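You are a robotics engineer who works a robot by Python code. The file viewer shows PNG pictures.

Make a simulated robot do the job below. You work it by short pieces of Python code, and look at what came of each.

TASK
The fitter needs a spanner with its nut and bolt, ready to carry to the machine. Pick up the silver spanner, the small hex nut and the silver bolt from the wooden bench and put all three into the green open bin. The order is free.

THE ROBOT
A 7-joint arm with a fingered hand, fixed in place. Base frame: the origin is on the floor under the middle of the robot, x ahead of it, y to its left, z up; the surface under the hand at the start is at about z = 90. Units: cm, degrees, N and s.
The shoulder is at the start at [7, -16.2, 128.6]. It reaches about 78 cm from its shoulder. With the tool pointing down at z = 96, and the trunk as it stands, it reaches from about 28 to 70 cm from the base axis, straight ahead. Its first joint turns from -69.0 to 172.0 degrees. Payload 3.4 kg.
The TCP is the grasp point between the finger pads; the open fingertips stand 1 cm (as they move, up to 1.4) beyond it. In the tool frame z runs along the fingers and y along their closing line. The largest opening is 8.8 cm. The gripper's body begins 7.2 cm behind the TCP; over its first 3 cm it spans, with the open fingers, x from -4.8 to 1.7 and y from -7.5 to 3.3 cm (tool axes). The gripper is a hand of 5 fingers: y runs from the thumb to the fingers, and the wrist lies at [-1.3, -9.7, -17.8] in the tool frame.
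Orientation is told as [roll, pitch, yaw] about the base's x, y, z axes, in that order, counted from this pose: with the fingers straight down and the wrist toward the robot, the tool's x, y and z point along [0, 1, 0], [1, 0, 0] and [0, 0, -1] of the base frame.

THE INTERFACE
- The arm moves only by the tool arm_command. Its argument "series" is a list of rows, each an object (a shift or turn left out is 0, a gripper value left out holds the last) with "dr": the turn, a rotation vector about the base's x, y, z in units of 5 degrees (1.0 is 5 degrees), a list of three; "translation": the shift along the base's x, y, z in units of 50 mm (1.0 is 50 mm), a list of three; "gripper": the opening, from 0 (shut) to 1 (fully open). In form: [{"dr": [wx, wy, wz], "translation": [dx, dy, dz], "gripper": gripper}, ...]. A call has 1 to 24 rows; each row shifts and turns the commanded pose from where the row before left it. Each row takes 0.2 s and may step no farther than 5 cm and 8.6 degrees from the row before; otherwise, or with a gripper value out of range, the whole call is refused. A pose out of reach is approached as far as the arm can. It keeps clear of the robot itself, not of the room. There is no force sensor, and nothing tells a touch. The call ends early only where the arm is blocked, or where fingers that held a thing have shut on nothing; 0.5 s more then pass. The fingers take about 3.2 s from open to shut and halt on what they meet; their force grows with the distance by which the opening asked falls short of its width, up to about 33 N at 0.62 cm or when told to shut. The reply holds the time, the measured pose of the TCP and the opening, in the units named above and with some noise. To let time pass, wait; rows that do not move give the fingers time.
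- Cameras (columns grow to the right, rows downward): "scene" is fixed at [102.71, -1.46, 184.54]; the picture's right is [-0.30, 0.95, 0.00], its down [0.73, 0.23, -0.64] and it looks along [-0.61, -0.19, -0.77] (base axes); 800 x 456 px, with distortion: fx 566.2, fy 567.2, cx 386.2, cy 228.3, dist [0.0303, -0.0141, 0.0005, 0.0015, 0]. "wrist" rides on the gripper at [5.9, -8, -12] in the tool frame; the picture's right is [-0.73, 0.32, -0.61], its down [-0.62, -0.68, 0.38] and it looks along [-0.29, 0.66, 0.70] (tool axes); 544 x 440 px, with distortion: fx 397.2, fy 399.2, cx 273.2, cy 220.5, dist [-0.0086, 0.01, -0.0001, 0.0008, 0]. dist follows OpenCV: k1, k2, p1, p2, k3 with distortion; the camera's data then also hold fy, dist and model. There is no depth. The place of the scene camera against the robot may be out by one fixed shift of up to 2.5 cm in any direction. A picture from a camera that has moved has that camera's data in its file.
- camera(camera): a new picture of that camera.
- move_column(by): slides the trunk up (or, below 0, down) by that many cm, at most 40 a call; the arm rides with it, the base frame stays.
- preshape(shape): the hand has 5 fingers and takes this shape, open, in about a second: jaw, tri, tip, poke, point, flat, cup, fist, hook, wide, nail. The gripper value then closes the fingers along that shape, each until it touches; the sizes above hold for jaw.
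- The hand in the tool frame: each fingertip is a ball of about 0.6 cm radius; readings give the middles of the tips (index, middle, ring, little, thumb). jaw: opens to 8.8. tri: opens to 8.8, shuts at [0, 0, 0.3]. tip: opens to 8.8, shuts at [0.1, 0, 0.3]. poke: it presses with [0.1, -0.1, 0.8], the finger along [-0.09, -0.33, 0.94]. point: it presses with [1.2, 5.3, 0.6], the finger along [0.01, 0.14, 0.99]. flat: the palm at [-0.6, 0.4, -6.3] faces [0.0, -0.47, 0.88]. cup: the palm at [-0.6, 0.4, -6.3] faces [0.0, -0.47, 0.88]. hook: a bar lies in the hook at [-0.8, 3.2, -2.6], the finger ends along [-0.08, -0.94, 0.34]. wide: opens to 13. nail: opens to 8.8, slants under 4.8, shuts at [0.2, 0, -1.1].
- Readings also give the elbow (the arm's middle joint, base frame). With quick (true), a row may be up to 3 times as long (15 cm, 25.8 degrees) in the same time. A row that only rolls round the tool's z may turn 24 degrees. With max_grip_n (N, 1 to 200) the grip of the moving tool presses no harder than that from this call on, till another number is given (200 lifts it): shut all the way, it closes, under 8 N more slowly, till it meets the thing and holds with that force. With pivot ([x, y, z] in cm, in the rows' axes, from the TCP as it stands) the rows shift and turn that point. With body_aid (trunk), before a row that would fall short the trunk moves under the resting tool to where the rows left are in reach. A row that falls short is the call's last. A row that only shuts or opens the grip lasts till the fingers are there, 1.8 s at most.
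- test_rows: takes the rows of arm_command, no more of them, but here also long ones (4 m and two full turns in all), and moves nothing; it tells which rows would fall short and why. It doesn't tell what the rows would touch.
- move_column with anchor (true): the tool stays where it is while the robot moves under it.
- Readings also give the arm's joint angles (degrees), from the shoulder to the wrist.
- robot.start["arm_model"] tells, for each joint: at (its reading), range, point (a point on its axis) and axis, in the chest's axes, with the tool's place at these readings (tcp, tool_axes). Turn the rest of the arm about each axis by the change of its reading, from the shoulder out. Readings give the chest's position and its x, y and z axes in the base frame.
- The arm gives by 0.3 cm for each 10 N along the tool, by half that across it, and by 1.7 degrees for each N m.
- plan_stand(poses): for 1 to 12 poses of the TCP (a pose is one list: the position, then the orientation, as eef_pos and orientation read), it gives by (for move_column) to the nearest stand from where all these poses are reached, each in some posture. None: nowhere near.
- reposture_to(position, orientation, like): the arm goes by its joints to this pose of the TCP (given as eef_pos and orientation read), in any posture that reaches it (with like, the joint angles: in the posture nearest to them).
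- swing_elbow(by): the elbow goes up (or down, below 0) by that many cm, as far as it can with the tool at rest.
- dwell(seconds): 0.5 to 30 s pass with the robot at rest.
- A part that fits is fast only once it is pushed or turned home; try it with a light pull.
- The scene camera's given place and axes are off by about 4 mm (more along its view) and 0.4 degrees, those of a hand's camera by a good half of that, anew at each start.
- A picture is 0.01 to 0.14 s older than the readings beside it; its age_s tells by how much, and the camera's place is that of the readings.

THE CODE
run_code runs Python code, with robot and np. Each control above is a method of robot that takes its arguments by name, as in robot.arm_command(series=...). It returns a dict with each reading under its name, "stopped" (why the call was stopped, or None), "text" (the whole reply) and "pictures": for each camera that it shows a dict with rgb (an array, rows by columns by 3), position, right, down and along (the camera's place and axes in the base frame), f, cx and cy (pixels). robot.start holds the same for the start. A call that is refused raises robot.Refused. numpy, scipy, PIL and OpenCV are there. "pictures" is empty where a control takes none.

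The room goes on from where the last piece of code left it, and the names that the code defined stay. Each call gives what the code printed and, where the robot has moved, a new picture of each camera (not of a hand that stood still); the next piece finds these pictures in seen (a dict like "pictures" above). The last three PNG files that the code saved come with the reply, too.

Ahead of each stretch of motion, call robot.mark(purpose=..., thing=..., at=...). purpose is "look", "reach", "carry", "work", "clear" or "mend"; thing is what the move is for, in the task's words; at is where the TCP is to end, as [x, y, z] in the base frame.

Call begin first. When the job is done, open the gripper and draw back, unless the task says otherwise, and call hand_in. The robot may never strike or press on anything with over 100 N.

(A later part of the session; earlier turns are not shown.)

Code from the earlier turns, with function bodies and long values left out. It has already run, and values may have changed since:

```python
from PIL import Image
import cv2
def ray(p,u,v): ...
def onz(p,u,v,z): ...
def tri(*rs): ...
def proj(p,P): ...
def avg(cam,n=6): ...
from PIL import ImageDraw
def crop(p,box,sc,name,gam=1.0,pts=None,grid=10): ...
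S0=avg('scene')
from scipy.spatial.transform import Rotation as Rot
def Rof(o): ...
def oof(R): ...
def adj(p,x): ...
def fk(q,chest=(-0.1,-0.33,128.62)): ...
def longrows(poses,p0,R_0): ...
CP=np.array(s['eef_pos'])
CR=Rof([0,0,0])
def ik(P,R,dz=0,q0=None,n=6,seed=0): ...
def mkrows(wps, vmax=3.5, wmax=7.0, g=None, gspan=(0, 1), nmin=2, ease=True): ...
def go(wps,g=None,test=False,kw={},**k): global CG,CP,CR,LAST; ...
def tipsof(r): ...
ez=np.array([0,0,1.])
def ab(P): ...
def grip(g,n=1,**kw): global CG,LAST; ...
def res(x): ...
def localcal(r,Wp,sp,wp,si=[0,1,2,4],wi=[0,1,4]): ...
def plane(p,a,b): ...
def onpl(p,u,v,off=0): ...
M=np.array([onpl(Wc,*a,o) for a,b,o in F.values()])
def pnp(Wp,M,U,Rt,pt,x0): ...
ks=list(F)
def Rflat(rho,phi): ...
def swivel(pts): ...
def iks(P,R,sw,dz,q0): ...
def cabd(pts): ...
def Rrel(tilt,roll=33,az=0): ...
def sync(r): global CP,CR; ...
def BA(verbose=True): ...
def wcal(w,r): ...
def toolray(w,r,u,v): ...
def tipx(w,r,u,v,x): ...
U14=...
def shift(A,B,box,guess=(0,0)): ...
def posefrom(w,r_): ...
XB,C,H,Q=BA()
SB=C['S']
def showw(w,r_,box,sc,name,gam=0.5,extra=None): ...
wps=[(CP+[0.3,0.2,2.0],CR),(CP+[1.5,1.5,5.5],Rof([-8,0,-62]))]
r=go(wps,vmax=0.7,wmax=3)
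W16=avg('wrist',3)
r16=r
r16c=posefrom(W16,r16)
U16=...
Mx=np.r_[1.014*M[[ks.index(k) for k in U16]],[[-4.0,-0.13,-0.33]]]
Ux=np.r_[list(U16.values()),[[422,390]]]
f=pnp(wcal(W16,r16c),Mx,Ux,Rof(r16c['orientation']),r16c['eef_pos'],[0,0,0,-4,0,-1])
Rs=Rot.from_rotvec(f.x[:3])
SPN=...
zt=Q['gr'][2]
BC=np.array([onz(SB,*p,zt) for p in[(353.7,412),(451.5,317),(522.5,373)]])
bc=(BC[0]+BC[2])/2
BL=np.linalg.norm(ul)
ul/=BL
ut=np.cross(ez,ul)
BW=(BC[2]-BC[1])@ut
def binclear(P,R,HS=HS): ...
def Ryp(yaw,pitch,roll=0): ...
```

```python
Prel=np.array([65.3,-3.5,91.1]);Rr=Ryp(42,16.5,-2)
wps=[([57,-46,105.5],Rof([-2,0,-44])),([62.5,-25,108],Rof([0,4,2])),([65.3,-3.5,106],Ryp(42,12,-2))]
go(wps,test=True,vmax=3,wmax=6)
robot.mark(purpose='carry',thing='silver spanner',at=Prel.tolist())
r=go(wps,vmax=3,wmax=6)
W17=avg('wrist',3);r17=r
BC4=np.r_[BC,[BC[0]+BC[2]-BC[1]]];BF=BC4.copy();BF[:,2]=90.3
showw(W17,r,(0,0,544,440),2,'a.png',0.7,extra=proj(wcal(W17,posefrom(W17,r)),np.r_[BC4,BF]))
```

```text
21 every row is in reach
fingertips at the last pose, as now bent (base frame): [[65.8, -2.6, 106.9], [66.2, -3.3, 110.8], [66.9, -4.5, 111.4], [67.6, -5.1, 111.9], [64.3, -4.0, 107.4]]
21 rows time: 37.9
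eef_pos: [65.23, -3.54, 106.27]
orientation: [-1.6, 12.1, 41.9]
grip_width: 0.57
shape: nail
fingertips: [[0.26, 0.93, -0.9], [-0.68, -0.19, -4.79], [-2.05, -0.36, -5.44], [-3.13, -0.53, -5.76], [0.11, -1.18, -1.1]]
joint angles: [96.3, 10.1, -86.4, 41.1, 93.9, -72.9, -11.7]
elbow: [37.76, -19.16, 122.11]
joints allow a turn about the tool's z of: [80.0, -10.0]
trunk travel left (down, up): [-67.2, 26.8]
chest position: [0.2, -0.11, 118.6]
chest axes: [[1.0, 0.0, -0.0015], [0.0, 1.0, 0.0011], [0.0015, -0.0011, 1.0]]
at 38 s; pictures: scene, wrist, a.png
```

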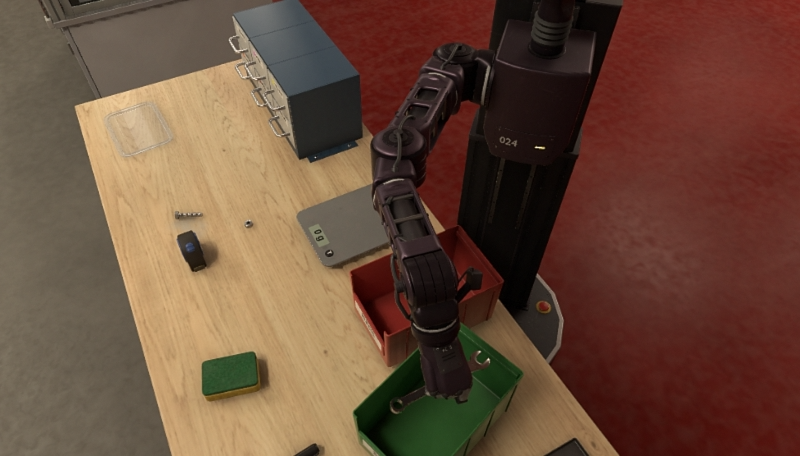

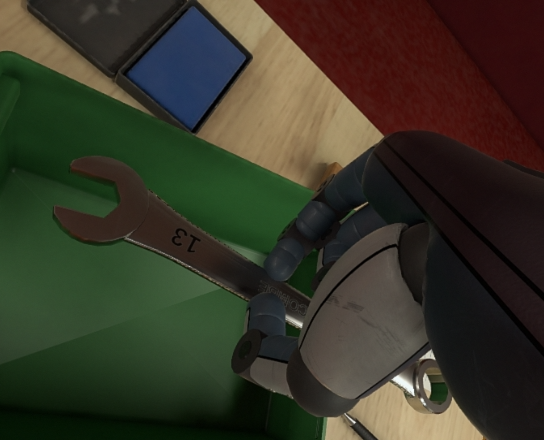

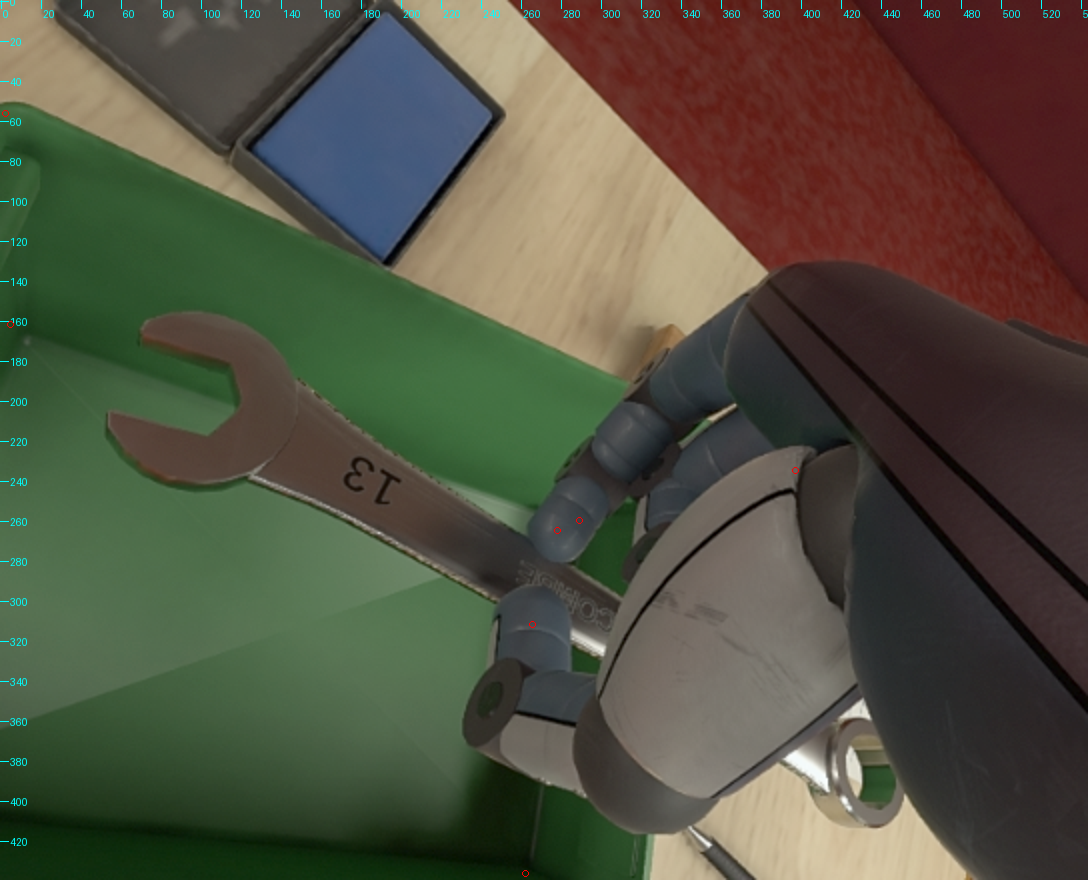

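```python
Prel=np.array([65.3,-3.5,91.0])
wps=[([65.3,-3.5,99],Rr),(Prel,Rr)]
t=robot.test_rows(series=mkrows(wps,vmax=2.0))['text'];print(t[:200])
if t.startswith('every'):
    robot.mark(purpose='carry',thing='silver spanner',at=Prel.tolist())
    r=go(wps,vmax=2.0)
    S18=avg('scene',3);crop(S18,(330,240,560,456),4,'a.png',0.6,grid=20)
```

```text
every row is in reach
fingertips at the last pose, as now bent (base frame): [[65.9, -2.6, 91.6], [66.5, -3.1, 95.7], [67.4, -4.1, 96.4], [68.1, -4.8, 96.8], [64.5, -3.9, 92.4]]
9 rows time: 40.2
eef_pos: [65.3, -3.43, 91.03]
orientation: [-1.9, 16.6, 42.1]
grip_width: 0.57
shape: nail
fingertips: [[0.29, 0.91, -0.89], [-0.68, -0.19, -4.79], [-2.05, -0.36, -5.44], [-3.13, -0.53, -5.76], [0.18, -1.22, -1.18]]
joint angles: [82.3, 2.9, -90.1, 27.4, 91.8, -63.0, -19.7]
elbow: [37.81, -14.7, 114.39]
joints allow a turn about the tool's z of: [70.0, 0.0]
trunk travel left (down, up): [-67.2, 26.8]
chest position: [0.32, -0.17, 118.49]
chest axes: [[1.0, 0.0, -0.0016], [0.0, 1.0, 0.0009], [0.0016, -0.0009, 1.0]]
at 40 s; pictures: scene, wrist, a.png
```

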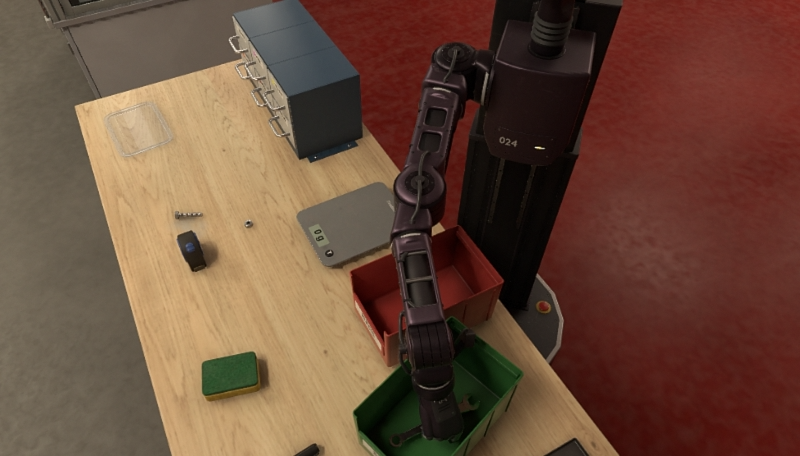

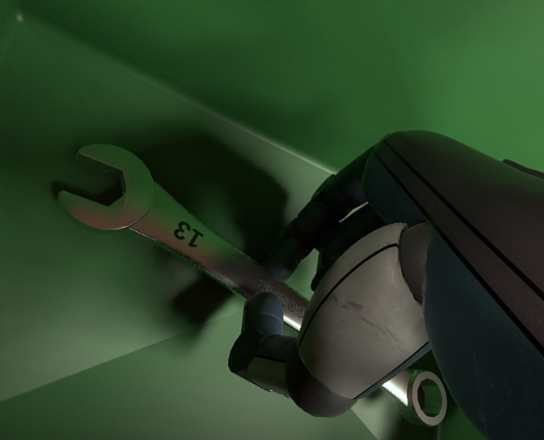

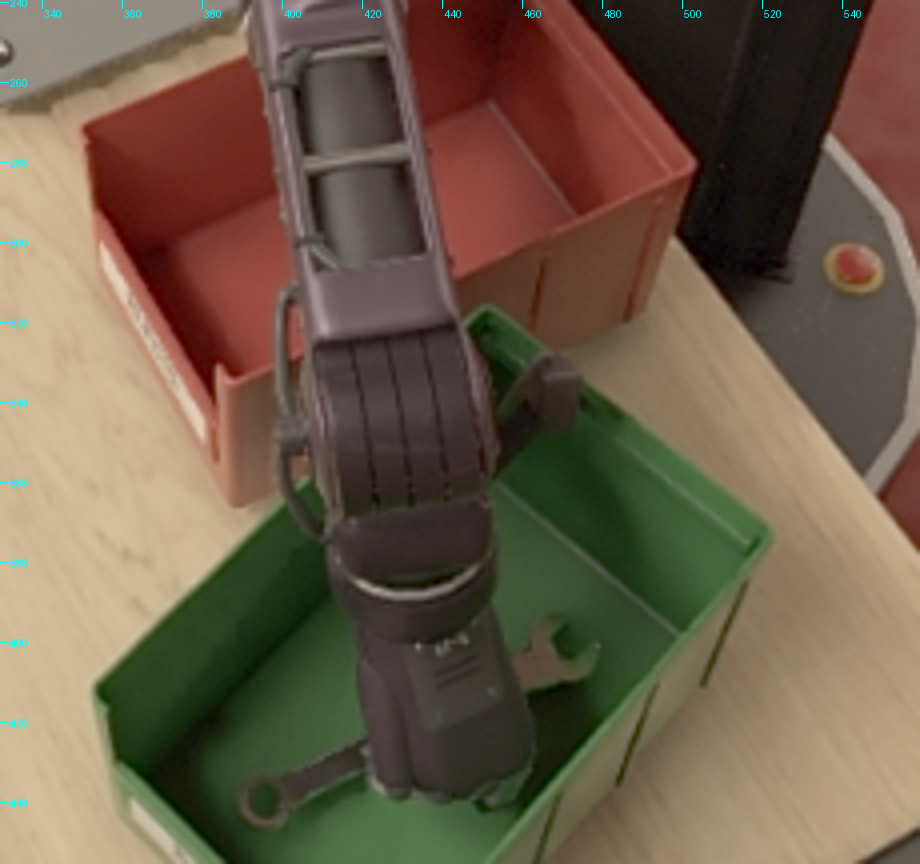

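```python
robot.mark(purpose='clear',thing='silver spanner',at=CP.tolist())
r=grip(0.32)
S19=avg('scene',12);S19c=adj(S19,XB[:6])
def ortho(p,c,z,half,ppc,name=None,gam=0.8,pts=None):
    n=int(2*half*ppc);i,j=np.mgrid[0:n,0:n]
    P=np.stack([c[0]+half-(i+.5)/ppc,c[1]+half-(j+.5)/ppc,np.full(i.shape,z)],-1).reshape(-1,3)
    uv=proj(p,P).reshape(n,n,2).astype(np.float32)
    a=cv2.remap(p['rgb'],uv[...,0],uv[...,1],cv2.INTER_CUBIC);im=Image.fromarray((255*(a/255.)**gam).astype(np.uint8));d=ImageDraw.Draw(im)
    for x in range(int(c[0]-half),int(c[0]+half)+1):
        for y in range(int(c[1]-half),int(c[1]+half)+1):
            u,v=(c[1]+half-y)*ppc,(c[0]+half-x)*ppc;d.ellipse([u-1,v-1,u+1,v+1],fill='blue');d.text((0,v-5),str(x),fill='blue');d.text((u-8,0),str(y),fill='blue')
    if pts is not None:
        for q in pts:
            u,v=(c[1]+half-q[1])*ppc,(c[0]+half-q[0])*ppc;d.ellipse([u-3,v-3,u+3,v+3],outline='red')
    if name: im.save(name)
    return im
def side(ims,name):
    W_=sum(i.width for i in ims);o=Image.new('RGB',(W_,max(i.height for i in ims)));x=0
    for i in ims: o.paste(i,(x,0));x+=i.width
    o.save(name)
print(Q['nut'])
side([ortho(C['0'],Q['nut'],90.8,2.5,110),ortho(S19c,Q['nut'],90.8,2.5,110)],'a.png')
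side([ortho(p,(36.5,-67.5),90.55,4.5,60) for p in (S19c,C['0'],C['7'])],'b.png')
side([ortho(p,(36.5,-67.5),90.55,4.5,60) for p in (C['3'],C['10'],wcal(W16,r16c))],'c.png')
```

```text
time: 41.6
eef_pos: [65.3, -3.44, 91.08]
orientation: [-1.9, 16.6, 42.1]
grip_width: 2.84
shape: nail
fingertips: [[0.13, 2.0, -1.0], [-0.7, -0.28, -3.97], [-2.08, -0.48, -4.86], [-3.06, -0.75, -5.44], [0.15, -2.13, -1.1]]
joint angles: [82.4, 3.0, -90.1, 27.6, 91.7, -63.0, -19.6]
elbow: [37.81, -14.7, 114.39]
joints allow a turn about the tool's z of: [70.0, 0.0]
trunk travel left (down, up): [-67.2, 26.8]
chest position: [0.31, -0.17, 118.49]
chest axes: [[1.0, 0.0, -0.0014], [0.0, 1.0, 0.0009], [0.0014, -0.0009, 1.0]]
[ 34.85 -53.68  90.77]
at 42 s; pictures: scene, wrist, a.png, b.png, c.png
```

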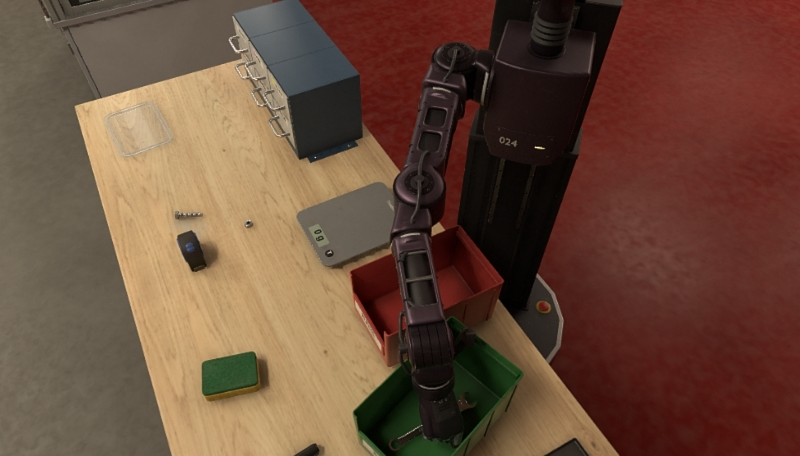

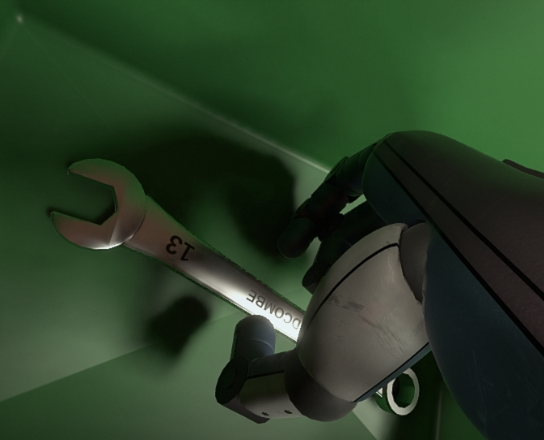

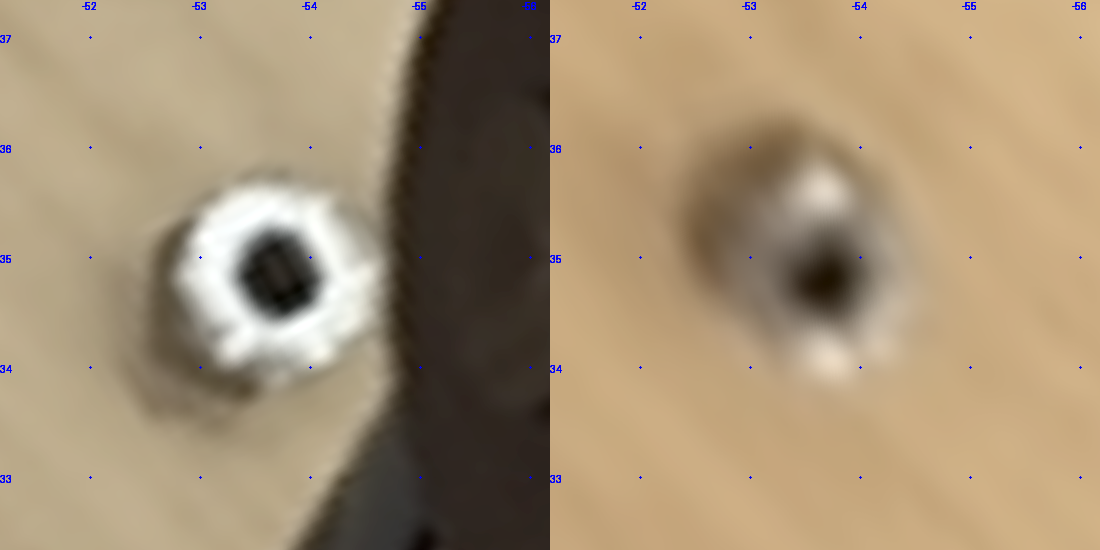

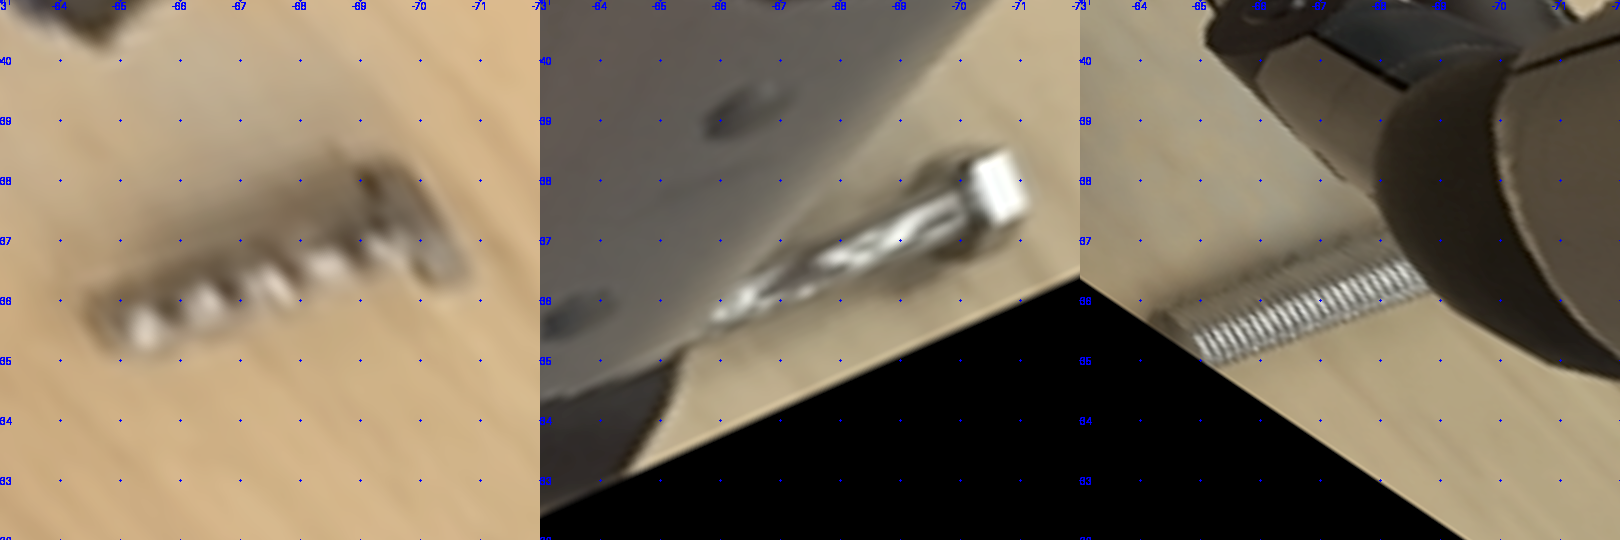

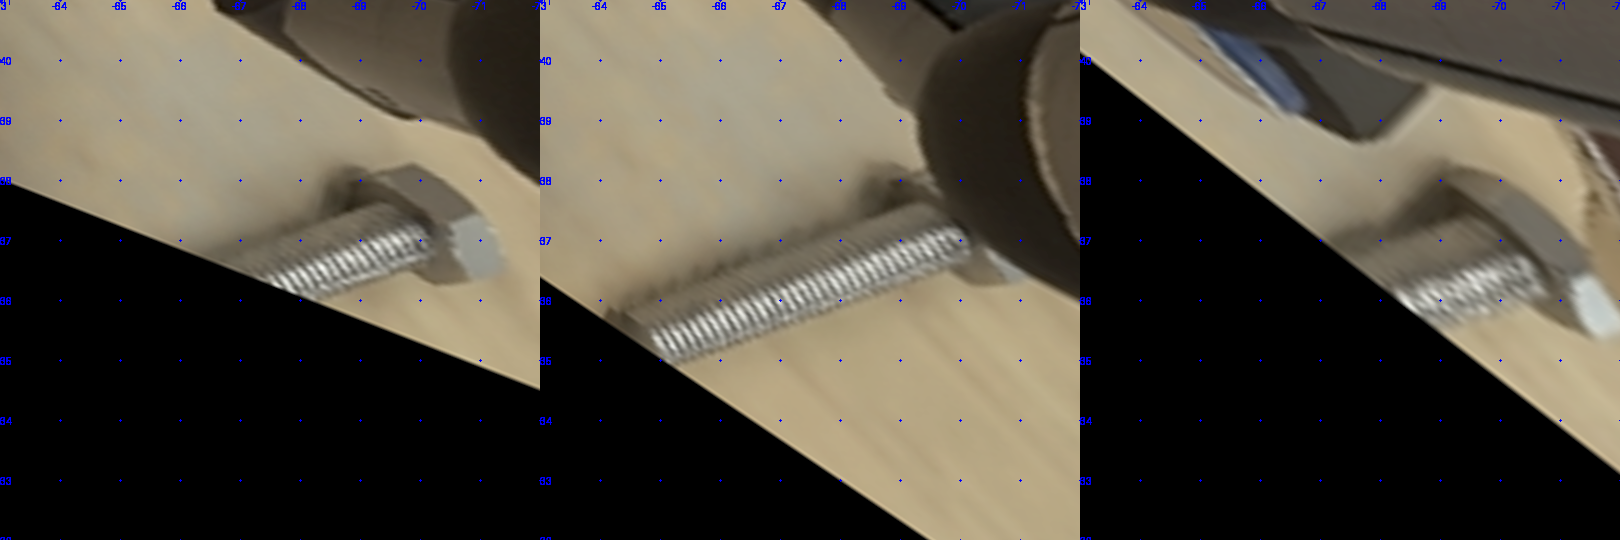

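```python
BO=np.array([36.68,-67.85,90.75])
for roll,yaw in[(-12,18),(-15,18),(-15,20),(-18,20)]:
    R=Rof([roll,0,yaw]);P=BO-R@[0.17,-0.05,-1.15]
    for sw in (0,30):
        q,e,pts=iks(P,R,sw,-10,np.array([50,75,-70,30,140,-60,-95.]));print(roll,yaw,sw,q.round(),e,pts[3].round(),cabd(pts))
    print(robot.test_rows(series=longrows([[65.3,-3.5,106,-2,14,42],[56,-28,108,-8,5,30],[P[0],P[1]+3,102,roll,0,yaw],[*(P+[0,0,4]),roll,0,yaw],[*P,roll,0,yaw]],CP,CR))['text'][:330])
```

```text
-12 18 0 [ 55.  71. -67.  12. 137. -65. -98.] 0.12 [ 18. -45. 113.] 7.3
-12 18 30 [  62.   72. -100.   12.  164.  -64. -101.] 0.12 [ 18. -45. 113.] 7.9
every row is in reach
fingertips at the last pose, as now bent (base frame): [[38.6, -67.3, 90.7], [36.5, -68.2, 93.8], [36.6, -69.4, 94.8], [36.7, -70.2, 95.6], [34.7, -68.4, 90.7]]
-15 18 0 [ 31.  77. -35.  29. 123. -58. -90.] 0.0 [ 14. -46. 112.] 4.5
-15 18 30 [ 62.  80. -94.  29. 157. -53. -98.] 0.0 [ 14. -46. 115.] 6.7
every row is in reach
fingertips at the last pose, as now bent (base frame): [[38.6, -67.3, 90.7], [36.4, -68.0, 93.8], [36.6, -69.2, 94.9], [36.6, -70.0, 95.7], [34.7, -68.4, 90.7]]
-15 20 0 [ 38.  75. -42.  24. 125. -61. -95.] 0.0 [ 15. -46. 112.] 5.2
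-15 20 30 [  61.   78.  -93.   24.  158.  -56. -101.] 0.0 [ 15. -46. 114.] 6.8
every row is in reach
fingertips at the last pose, as now bent (base frame): [[38.6, -67.2, 90.7], [36.4, -68.0, 93.8], [36.6, -69.2, 94.9], [36.7, -70.0, 95.7], [34.7, -68.5, 90.7]]
-18 20 0 [ 21.  78. -24.  35. 122. -55. -91.] 0.0 [ 12. -46. 112.] 3.6
-18 20 30 [  61.   82.  -93.   35.  157.  -49. -101.] 0.0 [ 13. -46. 115.] 6.4
every row is in reach
fingertips at the last pose, as now bent (base frame): [[38.6, -67.2, 90.7], [36.4, -67.9, 93.8], [36.6, -69.0, 95.0], [36.6, -69.7, 95.8], [34.7, -68.5, 90.7]]
at 42 s; pictures: scene, wrist
```

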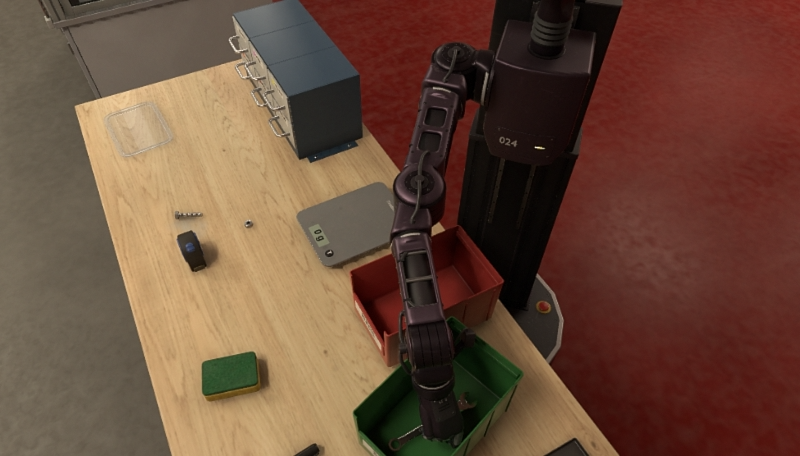

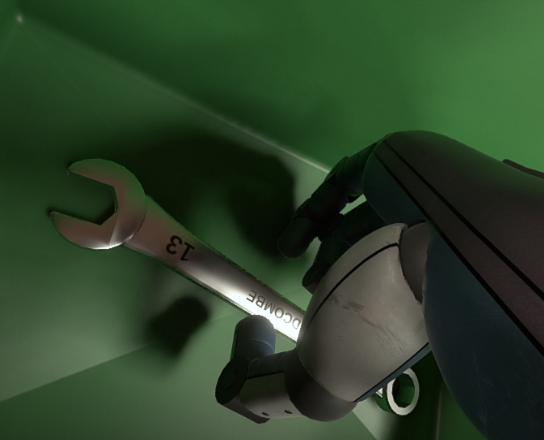

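```python
Rb=Rof([-14,0,19.5]);Pb=BO-Rb@[0.17,-0.05,-1.15]
robot.mark(purpose='clear',thing='silver spanner',at=[65.3,-3.5,102])
r=go([([65.3,-3.5,102],Rr)],vmax=3.5,ease=False)
wps=[([64.8,-5,107.5],Rof([-3,13,40])),([56,-30,109],Rof([-9,5,29])),([40,-62,105],Rof([-14,0,19.5])),(Pb+[0,0,7],Rb)]
t=robot.test_rows(series=mkrows(wps,vmax=4.2))['text'];print(t[:200])
if t.startswith('every'):
    robot.mark(purpose='reach',thing='silver bolt',at=Pb.tolist())
    r=go(wps,vmax=4.2,g=0.25,gspan=(0.5,0.6))
    W20=avg('wrist');S20=avg('scene');r20=posefrom(W20,r)
    showw(W20,r,(60,200,360,440),4,'a.png',0.6,extra=proj(wcal(W20,r20),BO))
    crop(S20,(140,150,240,240),9,'b.png',0.6,grid=5,pts=proj(SB,tipsof(r20)[[0,4]]))
```

```text
4 rows time: 43.1
eef_pos: [65.3, -3.53, 101.98]
orientation: [-1.9, 16.6, 42.1]
grip_width: 2.78
shape: nail
fingertips: [[0.13, 2.0, -1.0], [-0.7, -0.28, -3.97], [-2.15, -0.5, -4.69], [-3.08, -0.62, -5.15], [0.15, -2.13, -1.1]]
joint angles: [93.4, 5.4, -89.7, 32.9, 94.8, -72.9, -15.9]
elbow: [37.63, -16.04, 120.49]
joints allow a turn about the tool's z of: [70.0, 0.0]
trunk travel left (down, up): [-67.2, 26.8]
chest position: [0.23, -0.22, 118.58]
chest axes: [[1.0, 0.0, -0.0016], [0.0, 1.0, 0.001], [0.0016, -0.001, 1.0]]
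every row is in reach
fingertips at the last pose, as now bent (base frame): [[38.6, -67.2, 97.7], [36.5, -68.1, 100.8], [36.7, -69.2, 101.8], [36.8, -70.1, 102.5], [34.7, -68.5, 97.8]]
21 rows time: 48.5
eef_pos: [37.07, -68.34, 96.72]
orientation: [-13.6, 0.0, 19.6]
grip_width: 2.28
shape: nail
fingertips: [[0.21, 1.69, -1.15], [-0.67, -0.23, -3.91], [-2.12, -0.56, -4.74], [-3.08, -0.62, -5.15], [0.13, -1.66, -1.2]]
joint angles: [86.3, 85.1, -100.2, 35.6, 136.0, -60.5, -86.4]
elbow: [12.46, -46.65, 117.44]
joints allow a turn about the tool's z of: [30.0, 0.0]
trunk travel left (down, up): [-67.2, 26.8]
chest position: [-0.07, -0.33, 118.53]
chest axes: [[1.0, 0.0, 0.0], [0.0, 1.0, 0.003], [0.0, -0.003, 1.0]]
at 49 s; pictures: scene, wrist, a.png, b.png
```

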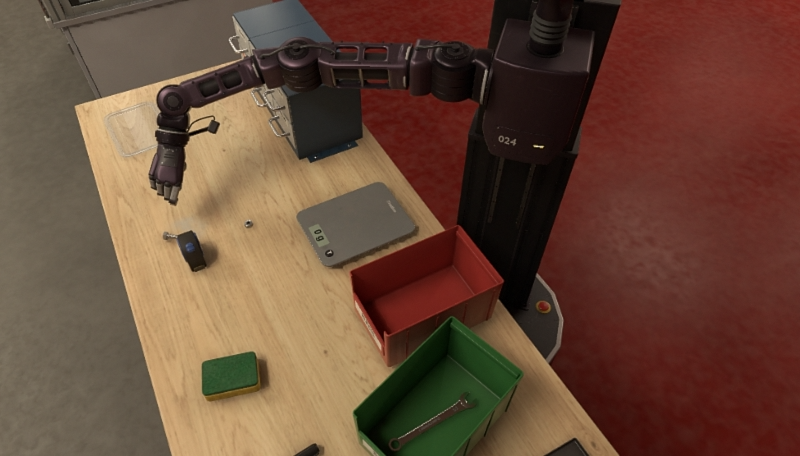

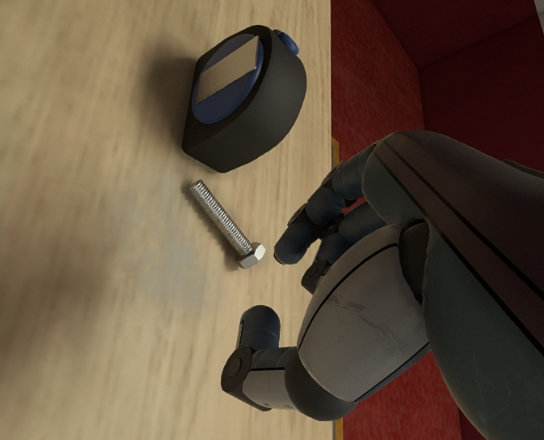

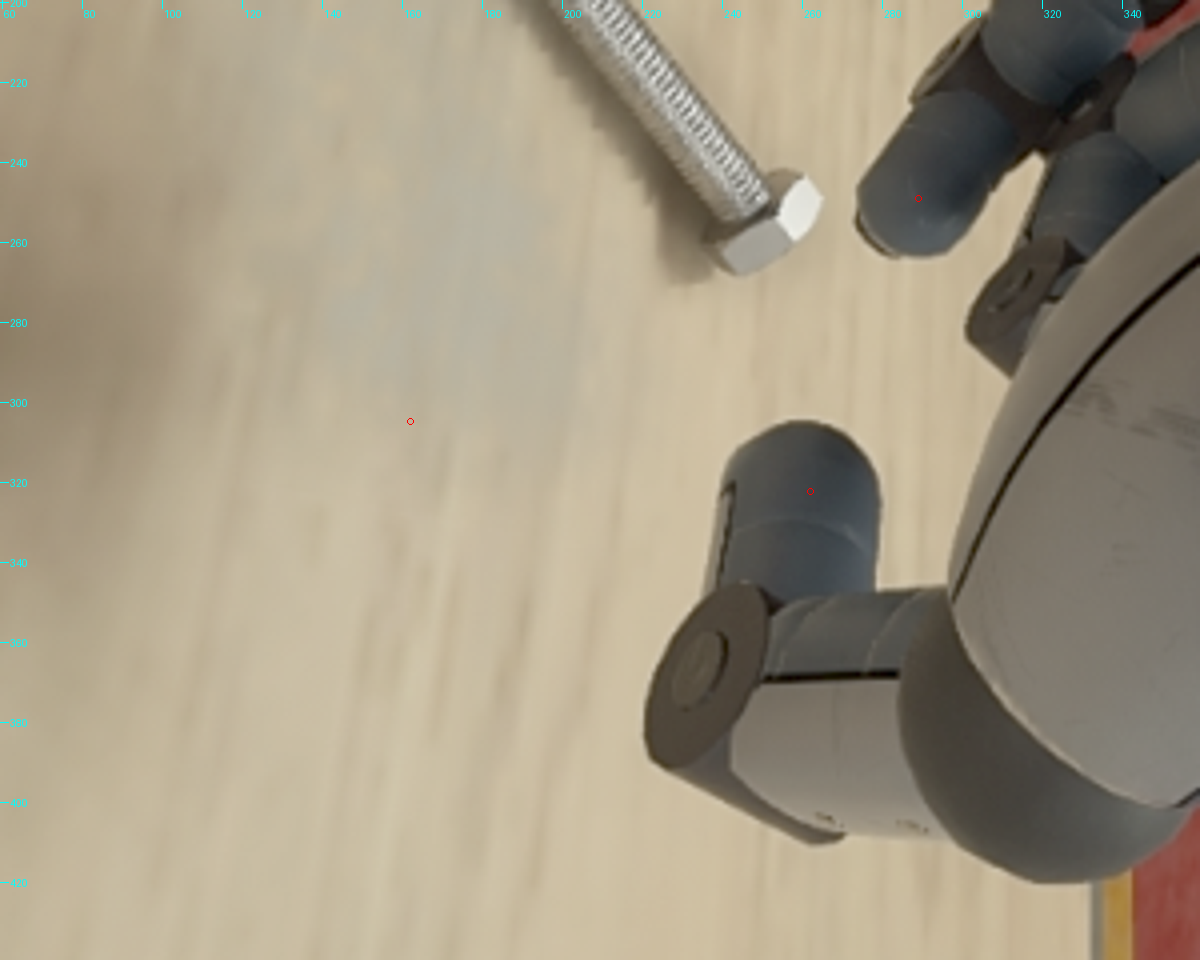

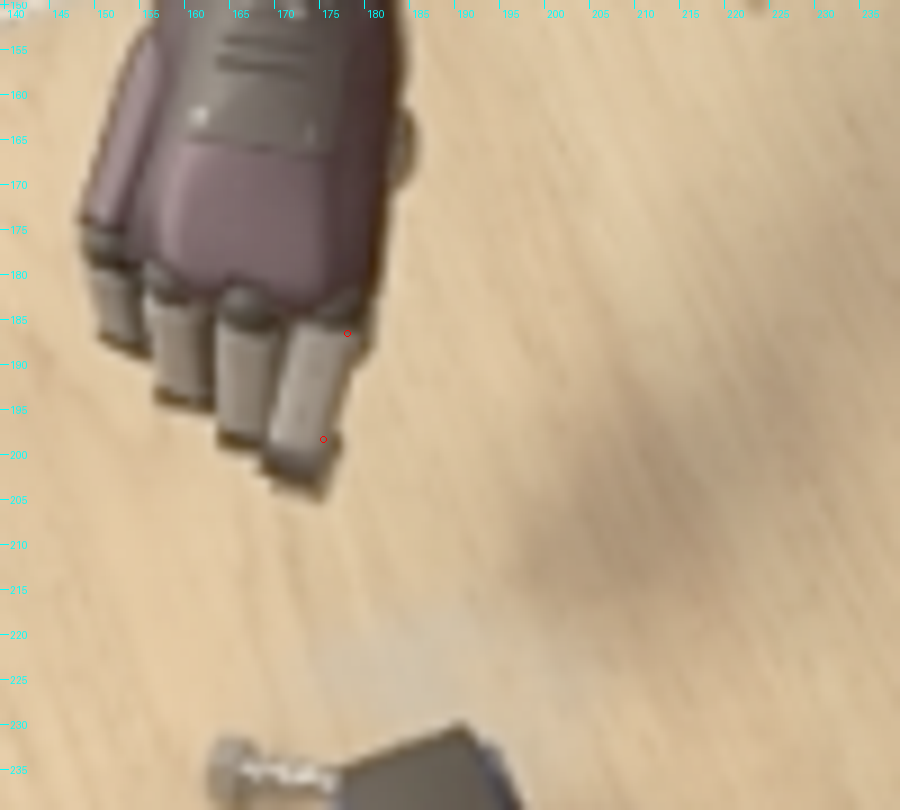

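```python
S20c=adj(S20,XB[:6]);W20c=wcal(W20,r20)
crop(W20,(160,130,290,290),7,'a.png',0.7)
side([ortho(p,(43,-66),90.65,6,60) for p in (S20c,W20c)],'b.png')
d=np.abs(S20['rgb'].astype(float)/S20['rgb'].mean()-S0['rgb']/S0['rgb'].mean()).max(2);Image.fromarray(np.clip(d*400,0,255).astype(np.uint8)).save('c.png')
print(tri(ray(S20c,165,235.3),ray(W20c,251,255.5)),onz(W20c,195.5,184,90.55),onz(W20c,246,250,90.85))
print('tape',[onz(W20c,*p,90.1) for p in[(182,152),(225,172),(190,75)]])
```

```text
(array([ 43.45, -68.91,  90.94]), [0.01, 0.01]) [ 42.38 -63.59  90.55] [ 43.35 -68.45  90.85]
tape [array([ 43.  , -61.64,  90.1 ]), array([ 45.58, -63.81,  90.1 ]), array([ 46.61, -57.51,  90.1 ])]
at 49 s; pictures: a.png, b.png, c.png
```

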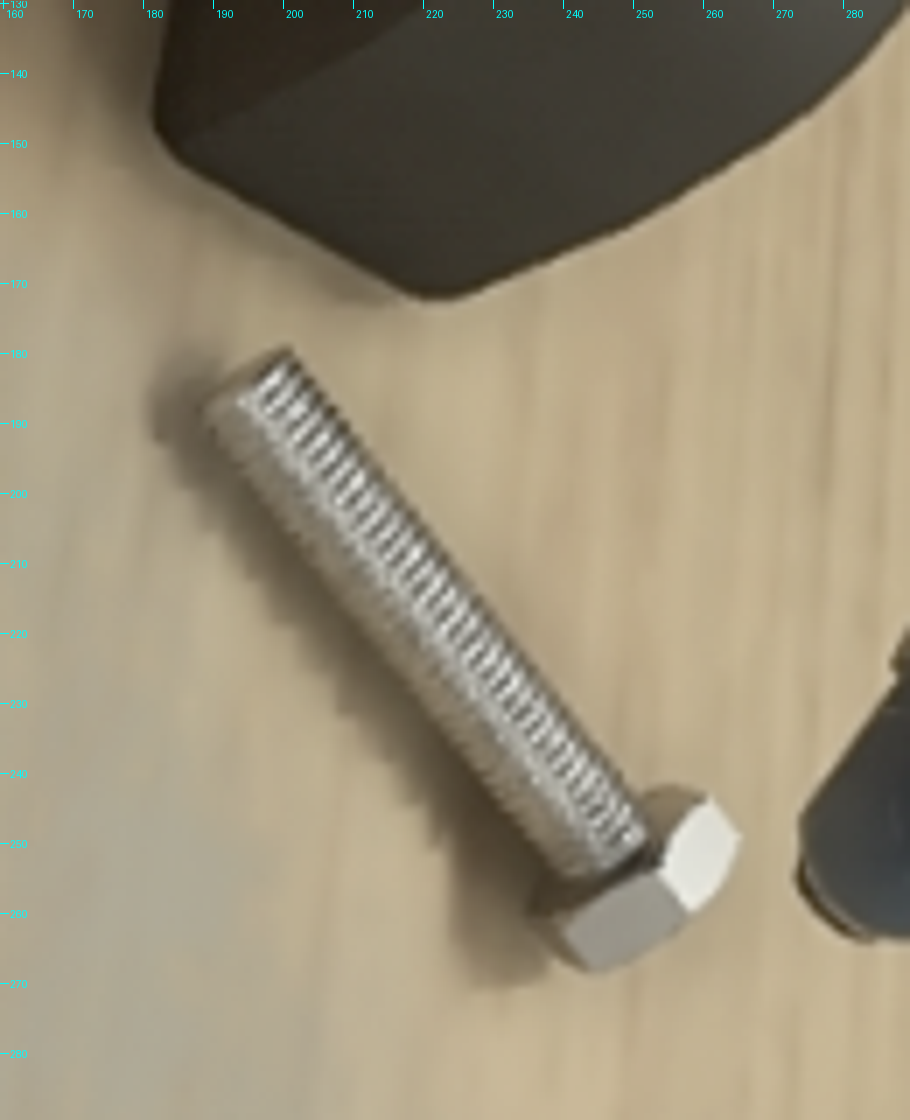

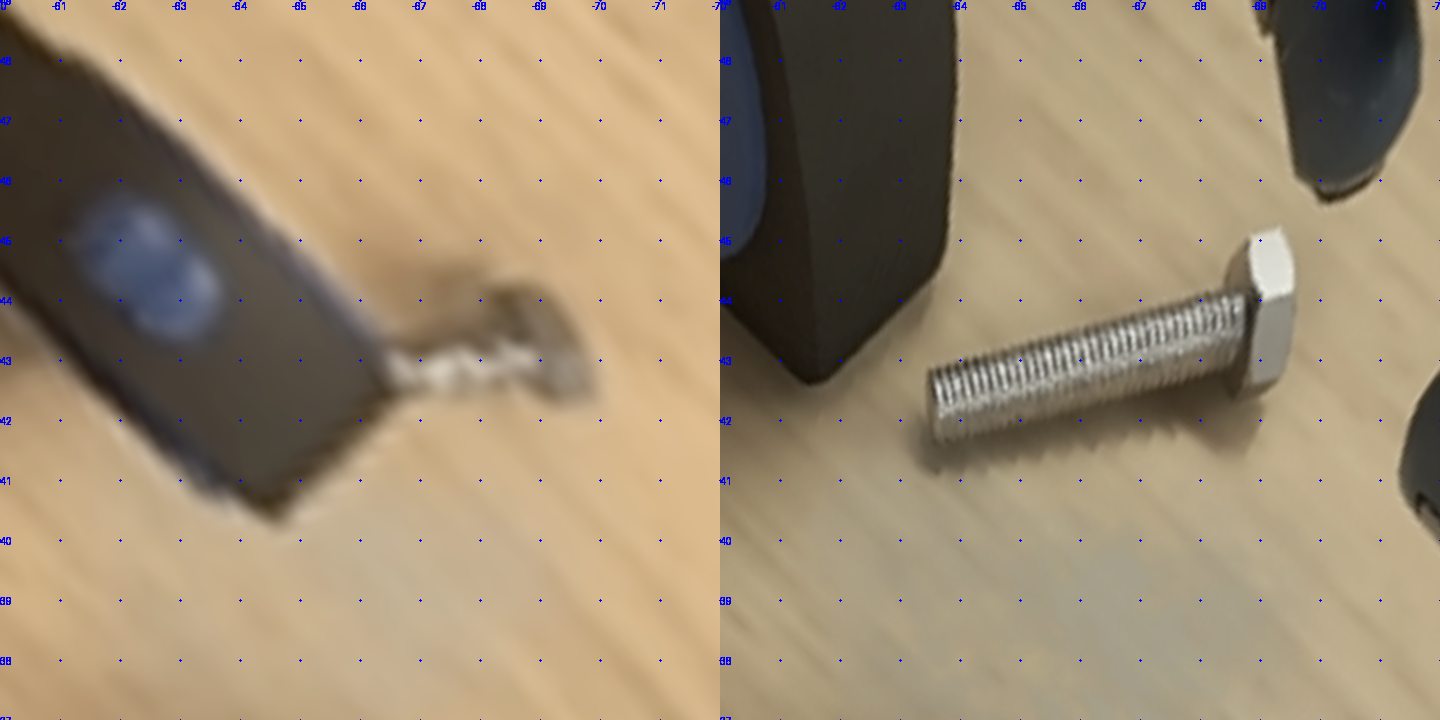

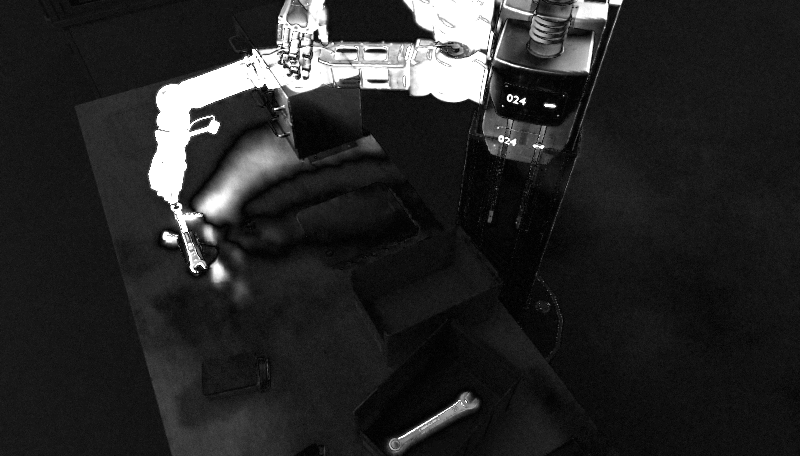

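```python
Bt=np.array([42.36,-63.57,90.55]);Bh=np.array([43.36,-68.47,90.87]);bd=(Bh-Bt)/np.linalg.norm(Bh-Bt);BO=Bt+3.85*bd;BO[2]=90.75;print(BO)
R20=Rof(r20['orientation']);p20=r20['eef_pos']
for a,b in[((173.5,202),(302,220)),((172.5,199),(334,188)),((176,182.5),(385,165))]:
    P,e=tri(ray(S20c,*a),ray(W20c,*b));print((P-p20)@R20,e)
FS=np.array([[0.2,1.7,-1.15,0.62],[0.25,3.0,-2.0,0.75],[0.3,3.6,-2.9,0.7],[0.35,4.1,-3.8,0.85],[0.7,3.1,-5.2,0.8],[1.0,2.2,-6.6,1.05],[0.8,1.0,-8.2,1.3],[0.5,-0.5,-9,1.5],[0.2,-3.3,-5,1.6],[6.3,-8.8,-13,2.3]])
def tapeclear(P,R):
    X=ab(P+FS[:,:3]@R.T);rad=np.hypot(X[:,0]+9.9,np.maximum(X[:,2]-93.4,0))-3.45;lat=np.abs(X[:,1]-75.4)-1.8
    return np.hypot(np.maximum(rad,0),np.maximum(lat,0))-FS[:,3]
for roll,yaw in[(-20,11),(-16,5),(-14,0),(-11,-3),(-8,-8)]:
    R=Rof([roll,0,yaw]);P=BO-R@[0.17,0,-1.15]
    print(roll,yaw,tapeclear(P,R).round(1),min(tapeclear(P+[0,0,h],R).min() for h in(0,1,2,3,4,6)).round(1))
    for dz in (-10,-15):
        q,e,pts=iks(P,R,30,dz,np.array([60,70,-90,30,140,-60,-85.]));print('   ',dz,q.round(),e,pts[3].round(),cabd(pts))
    print(robot.test_rows(series=longrows([[*(P+[0,0,4]),roll,0,yaw],[*(P-[0,0,.3]),roll,0,yaw]],CP,CR))['text'][:150].split('\n')[0])
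```

```text
[ 43.13 -67.33  90.75]
[ 0.2   3.09 -1.46] [0.12, 0.12]
[ 0.27  3.85 -3.21] [0.17, 0.17]
[ 0.78  2.17 -6.44] [0.19, 0.19]
-20 11 [ 2.4  1.8  1.7  1.5  0.3 -0.   1.3  2.6  4.2  9.1] -0.0
    -10 [  73.   74. -106.   32.  150.  -39.  -85.] 0.0 [ 17. -45. 115.] 9.5
    -15 [ 100.   78. -131.   40.  146.  -39.  -78.] 0.0 [ 16. -46. 113.] 7.8
every row is in reach
-16 5 [2.5 2.1 2.1 2.  0.9 0.3 1.5 2.7 4.1 8.6] 0.3
    -10 [  73.   73. -106.   30.  148.  -40.  -77.] 0.0 [ 18. -45. 115.] 10.0
    -15 [  99.   77. -129.   38.  144.  -40.  -69.] 0.0 [ 16. -46. 113.] 8.2
every row is in reach
-14 0 [2.7 2.4 2.5 2.4 1.4 0.6 1.6 2.8 3.9 8.2] 0.6
    -10 [  75.   73. -107.   32.  144.  -38.  -68.] 0.0 [ 18. -45. 115.] 10.0
    -15 [ 101.   77. -131.   39.  140.  -39.  -61.] 0.0 [ 16. -46. 114.] 8.3
every row is in reach
-11 -3 [2.8 2.6 2.7 2.7 1.7 1.  1.8 3.  3.9 8. ] 1.0
    -10 [  73.   72. -106.   27.  146.  -41.  -66.] 0.0 [ 19. -45. 114.] 10.4
    -15 [  98.   76. -128.   36.  141.  -42.  -58.] 0.0 [ 17. -46. 113.] 8.6
every row is in reach
-8 -8 [2.9 2.9 3.1 3.1 2.2 1.5 2.1 3.2 3.8 7.7] 1.5
    -10 [  73.   71. -106.   26.  144.  -41.  -59.] 0.0 [ 19. -45. 114.] 10.6
    -15 [  97.   75. -127.   36.  140.  -42.  -52.] 0.0 [ 17. -46. 113.] 8.8
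every row is in reach
at 49 s; pictures: scene, wrist
```

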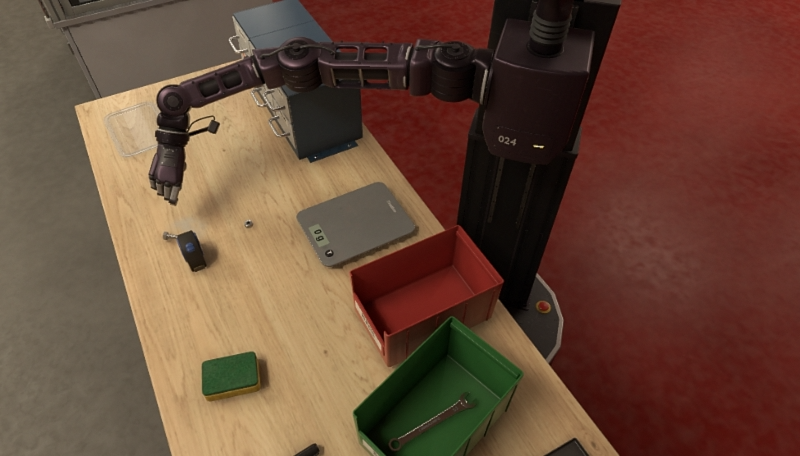

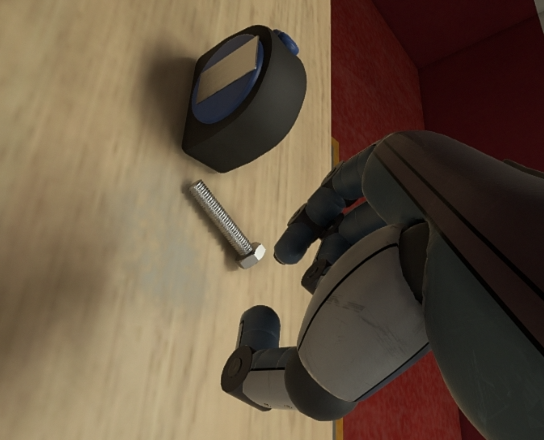

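```python
BO=Bt+3.7*bd;BO[2]=90.75
Rb=Rof([-9.5,0,-2]);Pb=BO-Rb@[0.17,0,-1.15];print(Pb,tapeclear(Pb,Rb))
wps=[(Pb+[-1.0,-0.5,5],Rof([-10,0,1])),(Pb+[0,0,2.0],Rb)]
t=robot.test_rows(series=mkrows(wps+[(Pb-[0,0,0.4],Rb)],vmax=1.6,wmax=6))['text'];print(t[:200])
if t.startswith('every'):
    robot.mark(purpose='reach',thing='silver bolt',at=Pb.tolist())
    r=go(wps,vmax=1.6,wmax=6)
    W21=avg('wrist');S21=avg('scene');r21=posefrom(W21,r)
    showw(W21,r,(120,130,380,400),5,'a.png',0.55,extra=proj(wcal(W21,r21),[BO,Bt,Bh]))
    crop(S21,(140,180,230,275),9,'b.png',0.6,grid=5,pts=proj(SB,tipsof(r21)[[0,4]]))
```

```text
[ 43.09 -67.55  89.64] [2.59 2.44 2.57 2.54 1.61 0.99 1.91 3.11 3.92 8.23]
every row is in reach
fingertips at the last pose, as now bent (base frame): [[44.7, -67.2, 90.4], [42.7, -67.6, 93.3], [42.4, -68.8, 94.3], [42.3, -69.7, 94.9], [41.3, -67.1, 90.5]]
8 rows time: 50.5
eef_pos: [43.03, -67.52, 91.8]
orientation: [-9.3, 0.3, -1.9]
grip_width: 2.28
shape: nail
fingertips: [[0.21, 1.69, -1.15], [-0.67, -0.23, -3.91], [-2.12, -0.56, -4.74], [-3.08, -0.62, -5.15], [0.13, -1.66, -1.2]]
joint angles: [77.1, 74.4, -101.1, 30.9, 135.6, -44.9, -61.0]
elbow: [17.38, -45.35, 115.59]
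joints allow a turn about the tool's z of: [10.0, 0.0]
trunk travel left (down, up): [-67.2, 26.8]
chest position: [-0.04, -0.32, 118.53]
chest axes: [[1.0, 0.0, -0.0002], [0.0, 1.0, 0.0029], [0.0002, -0.0029, 1.0]]
at 51 s; pictures: scene, wrist, a.png, b.png
```

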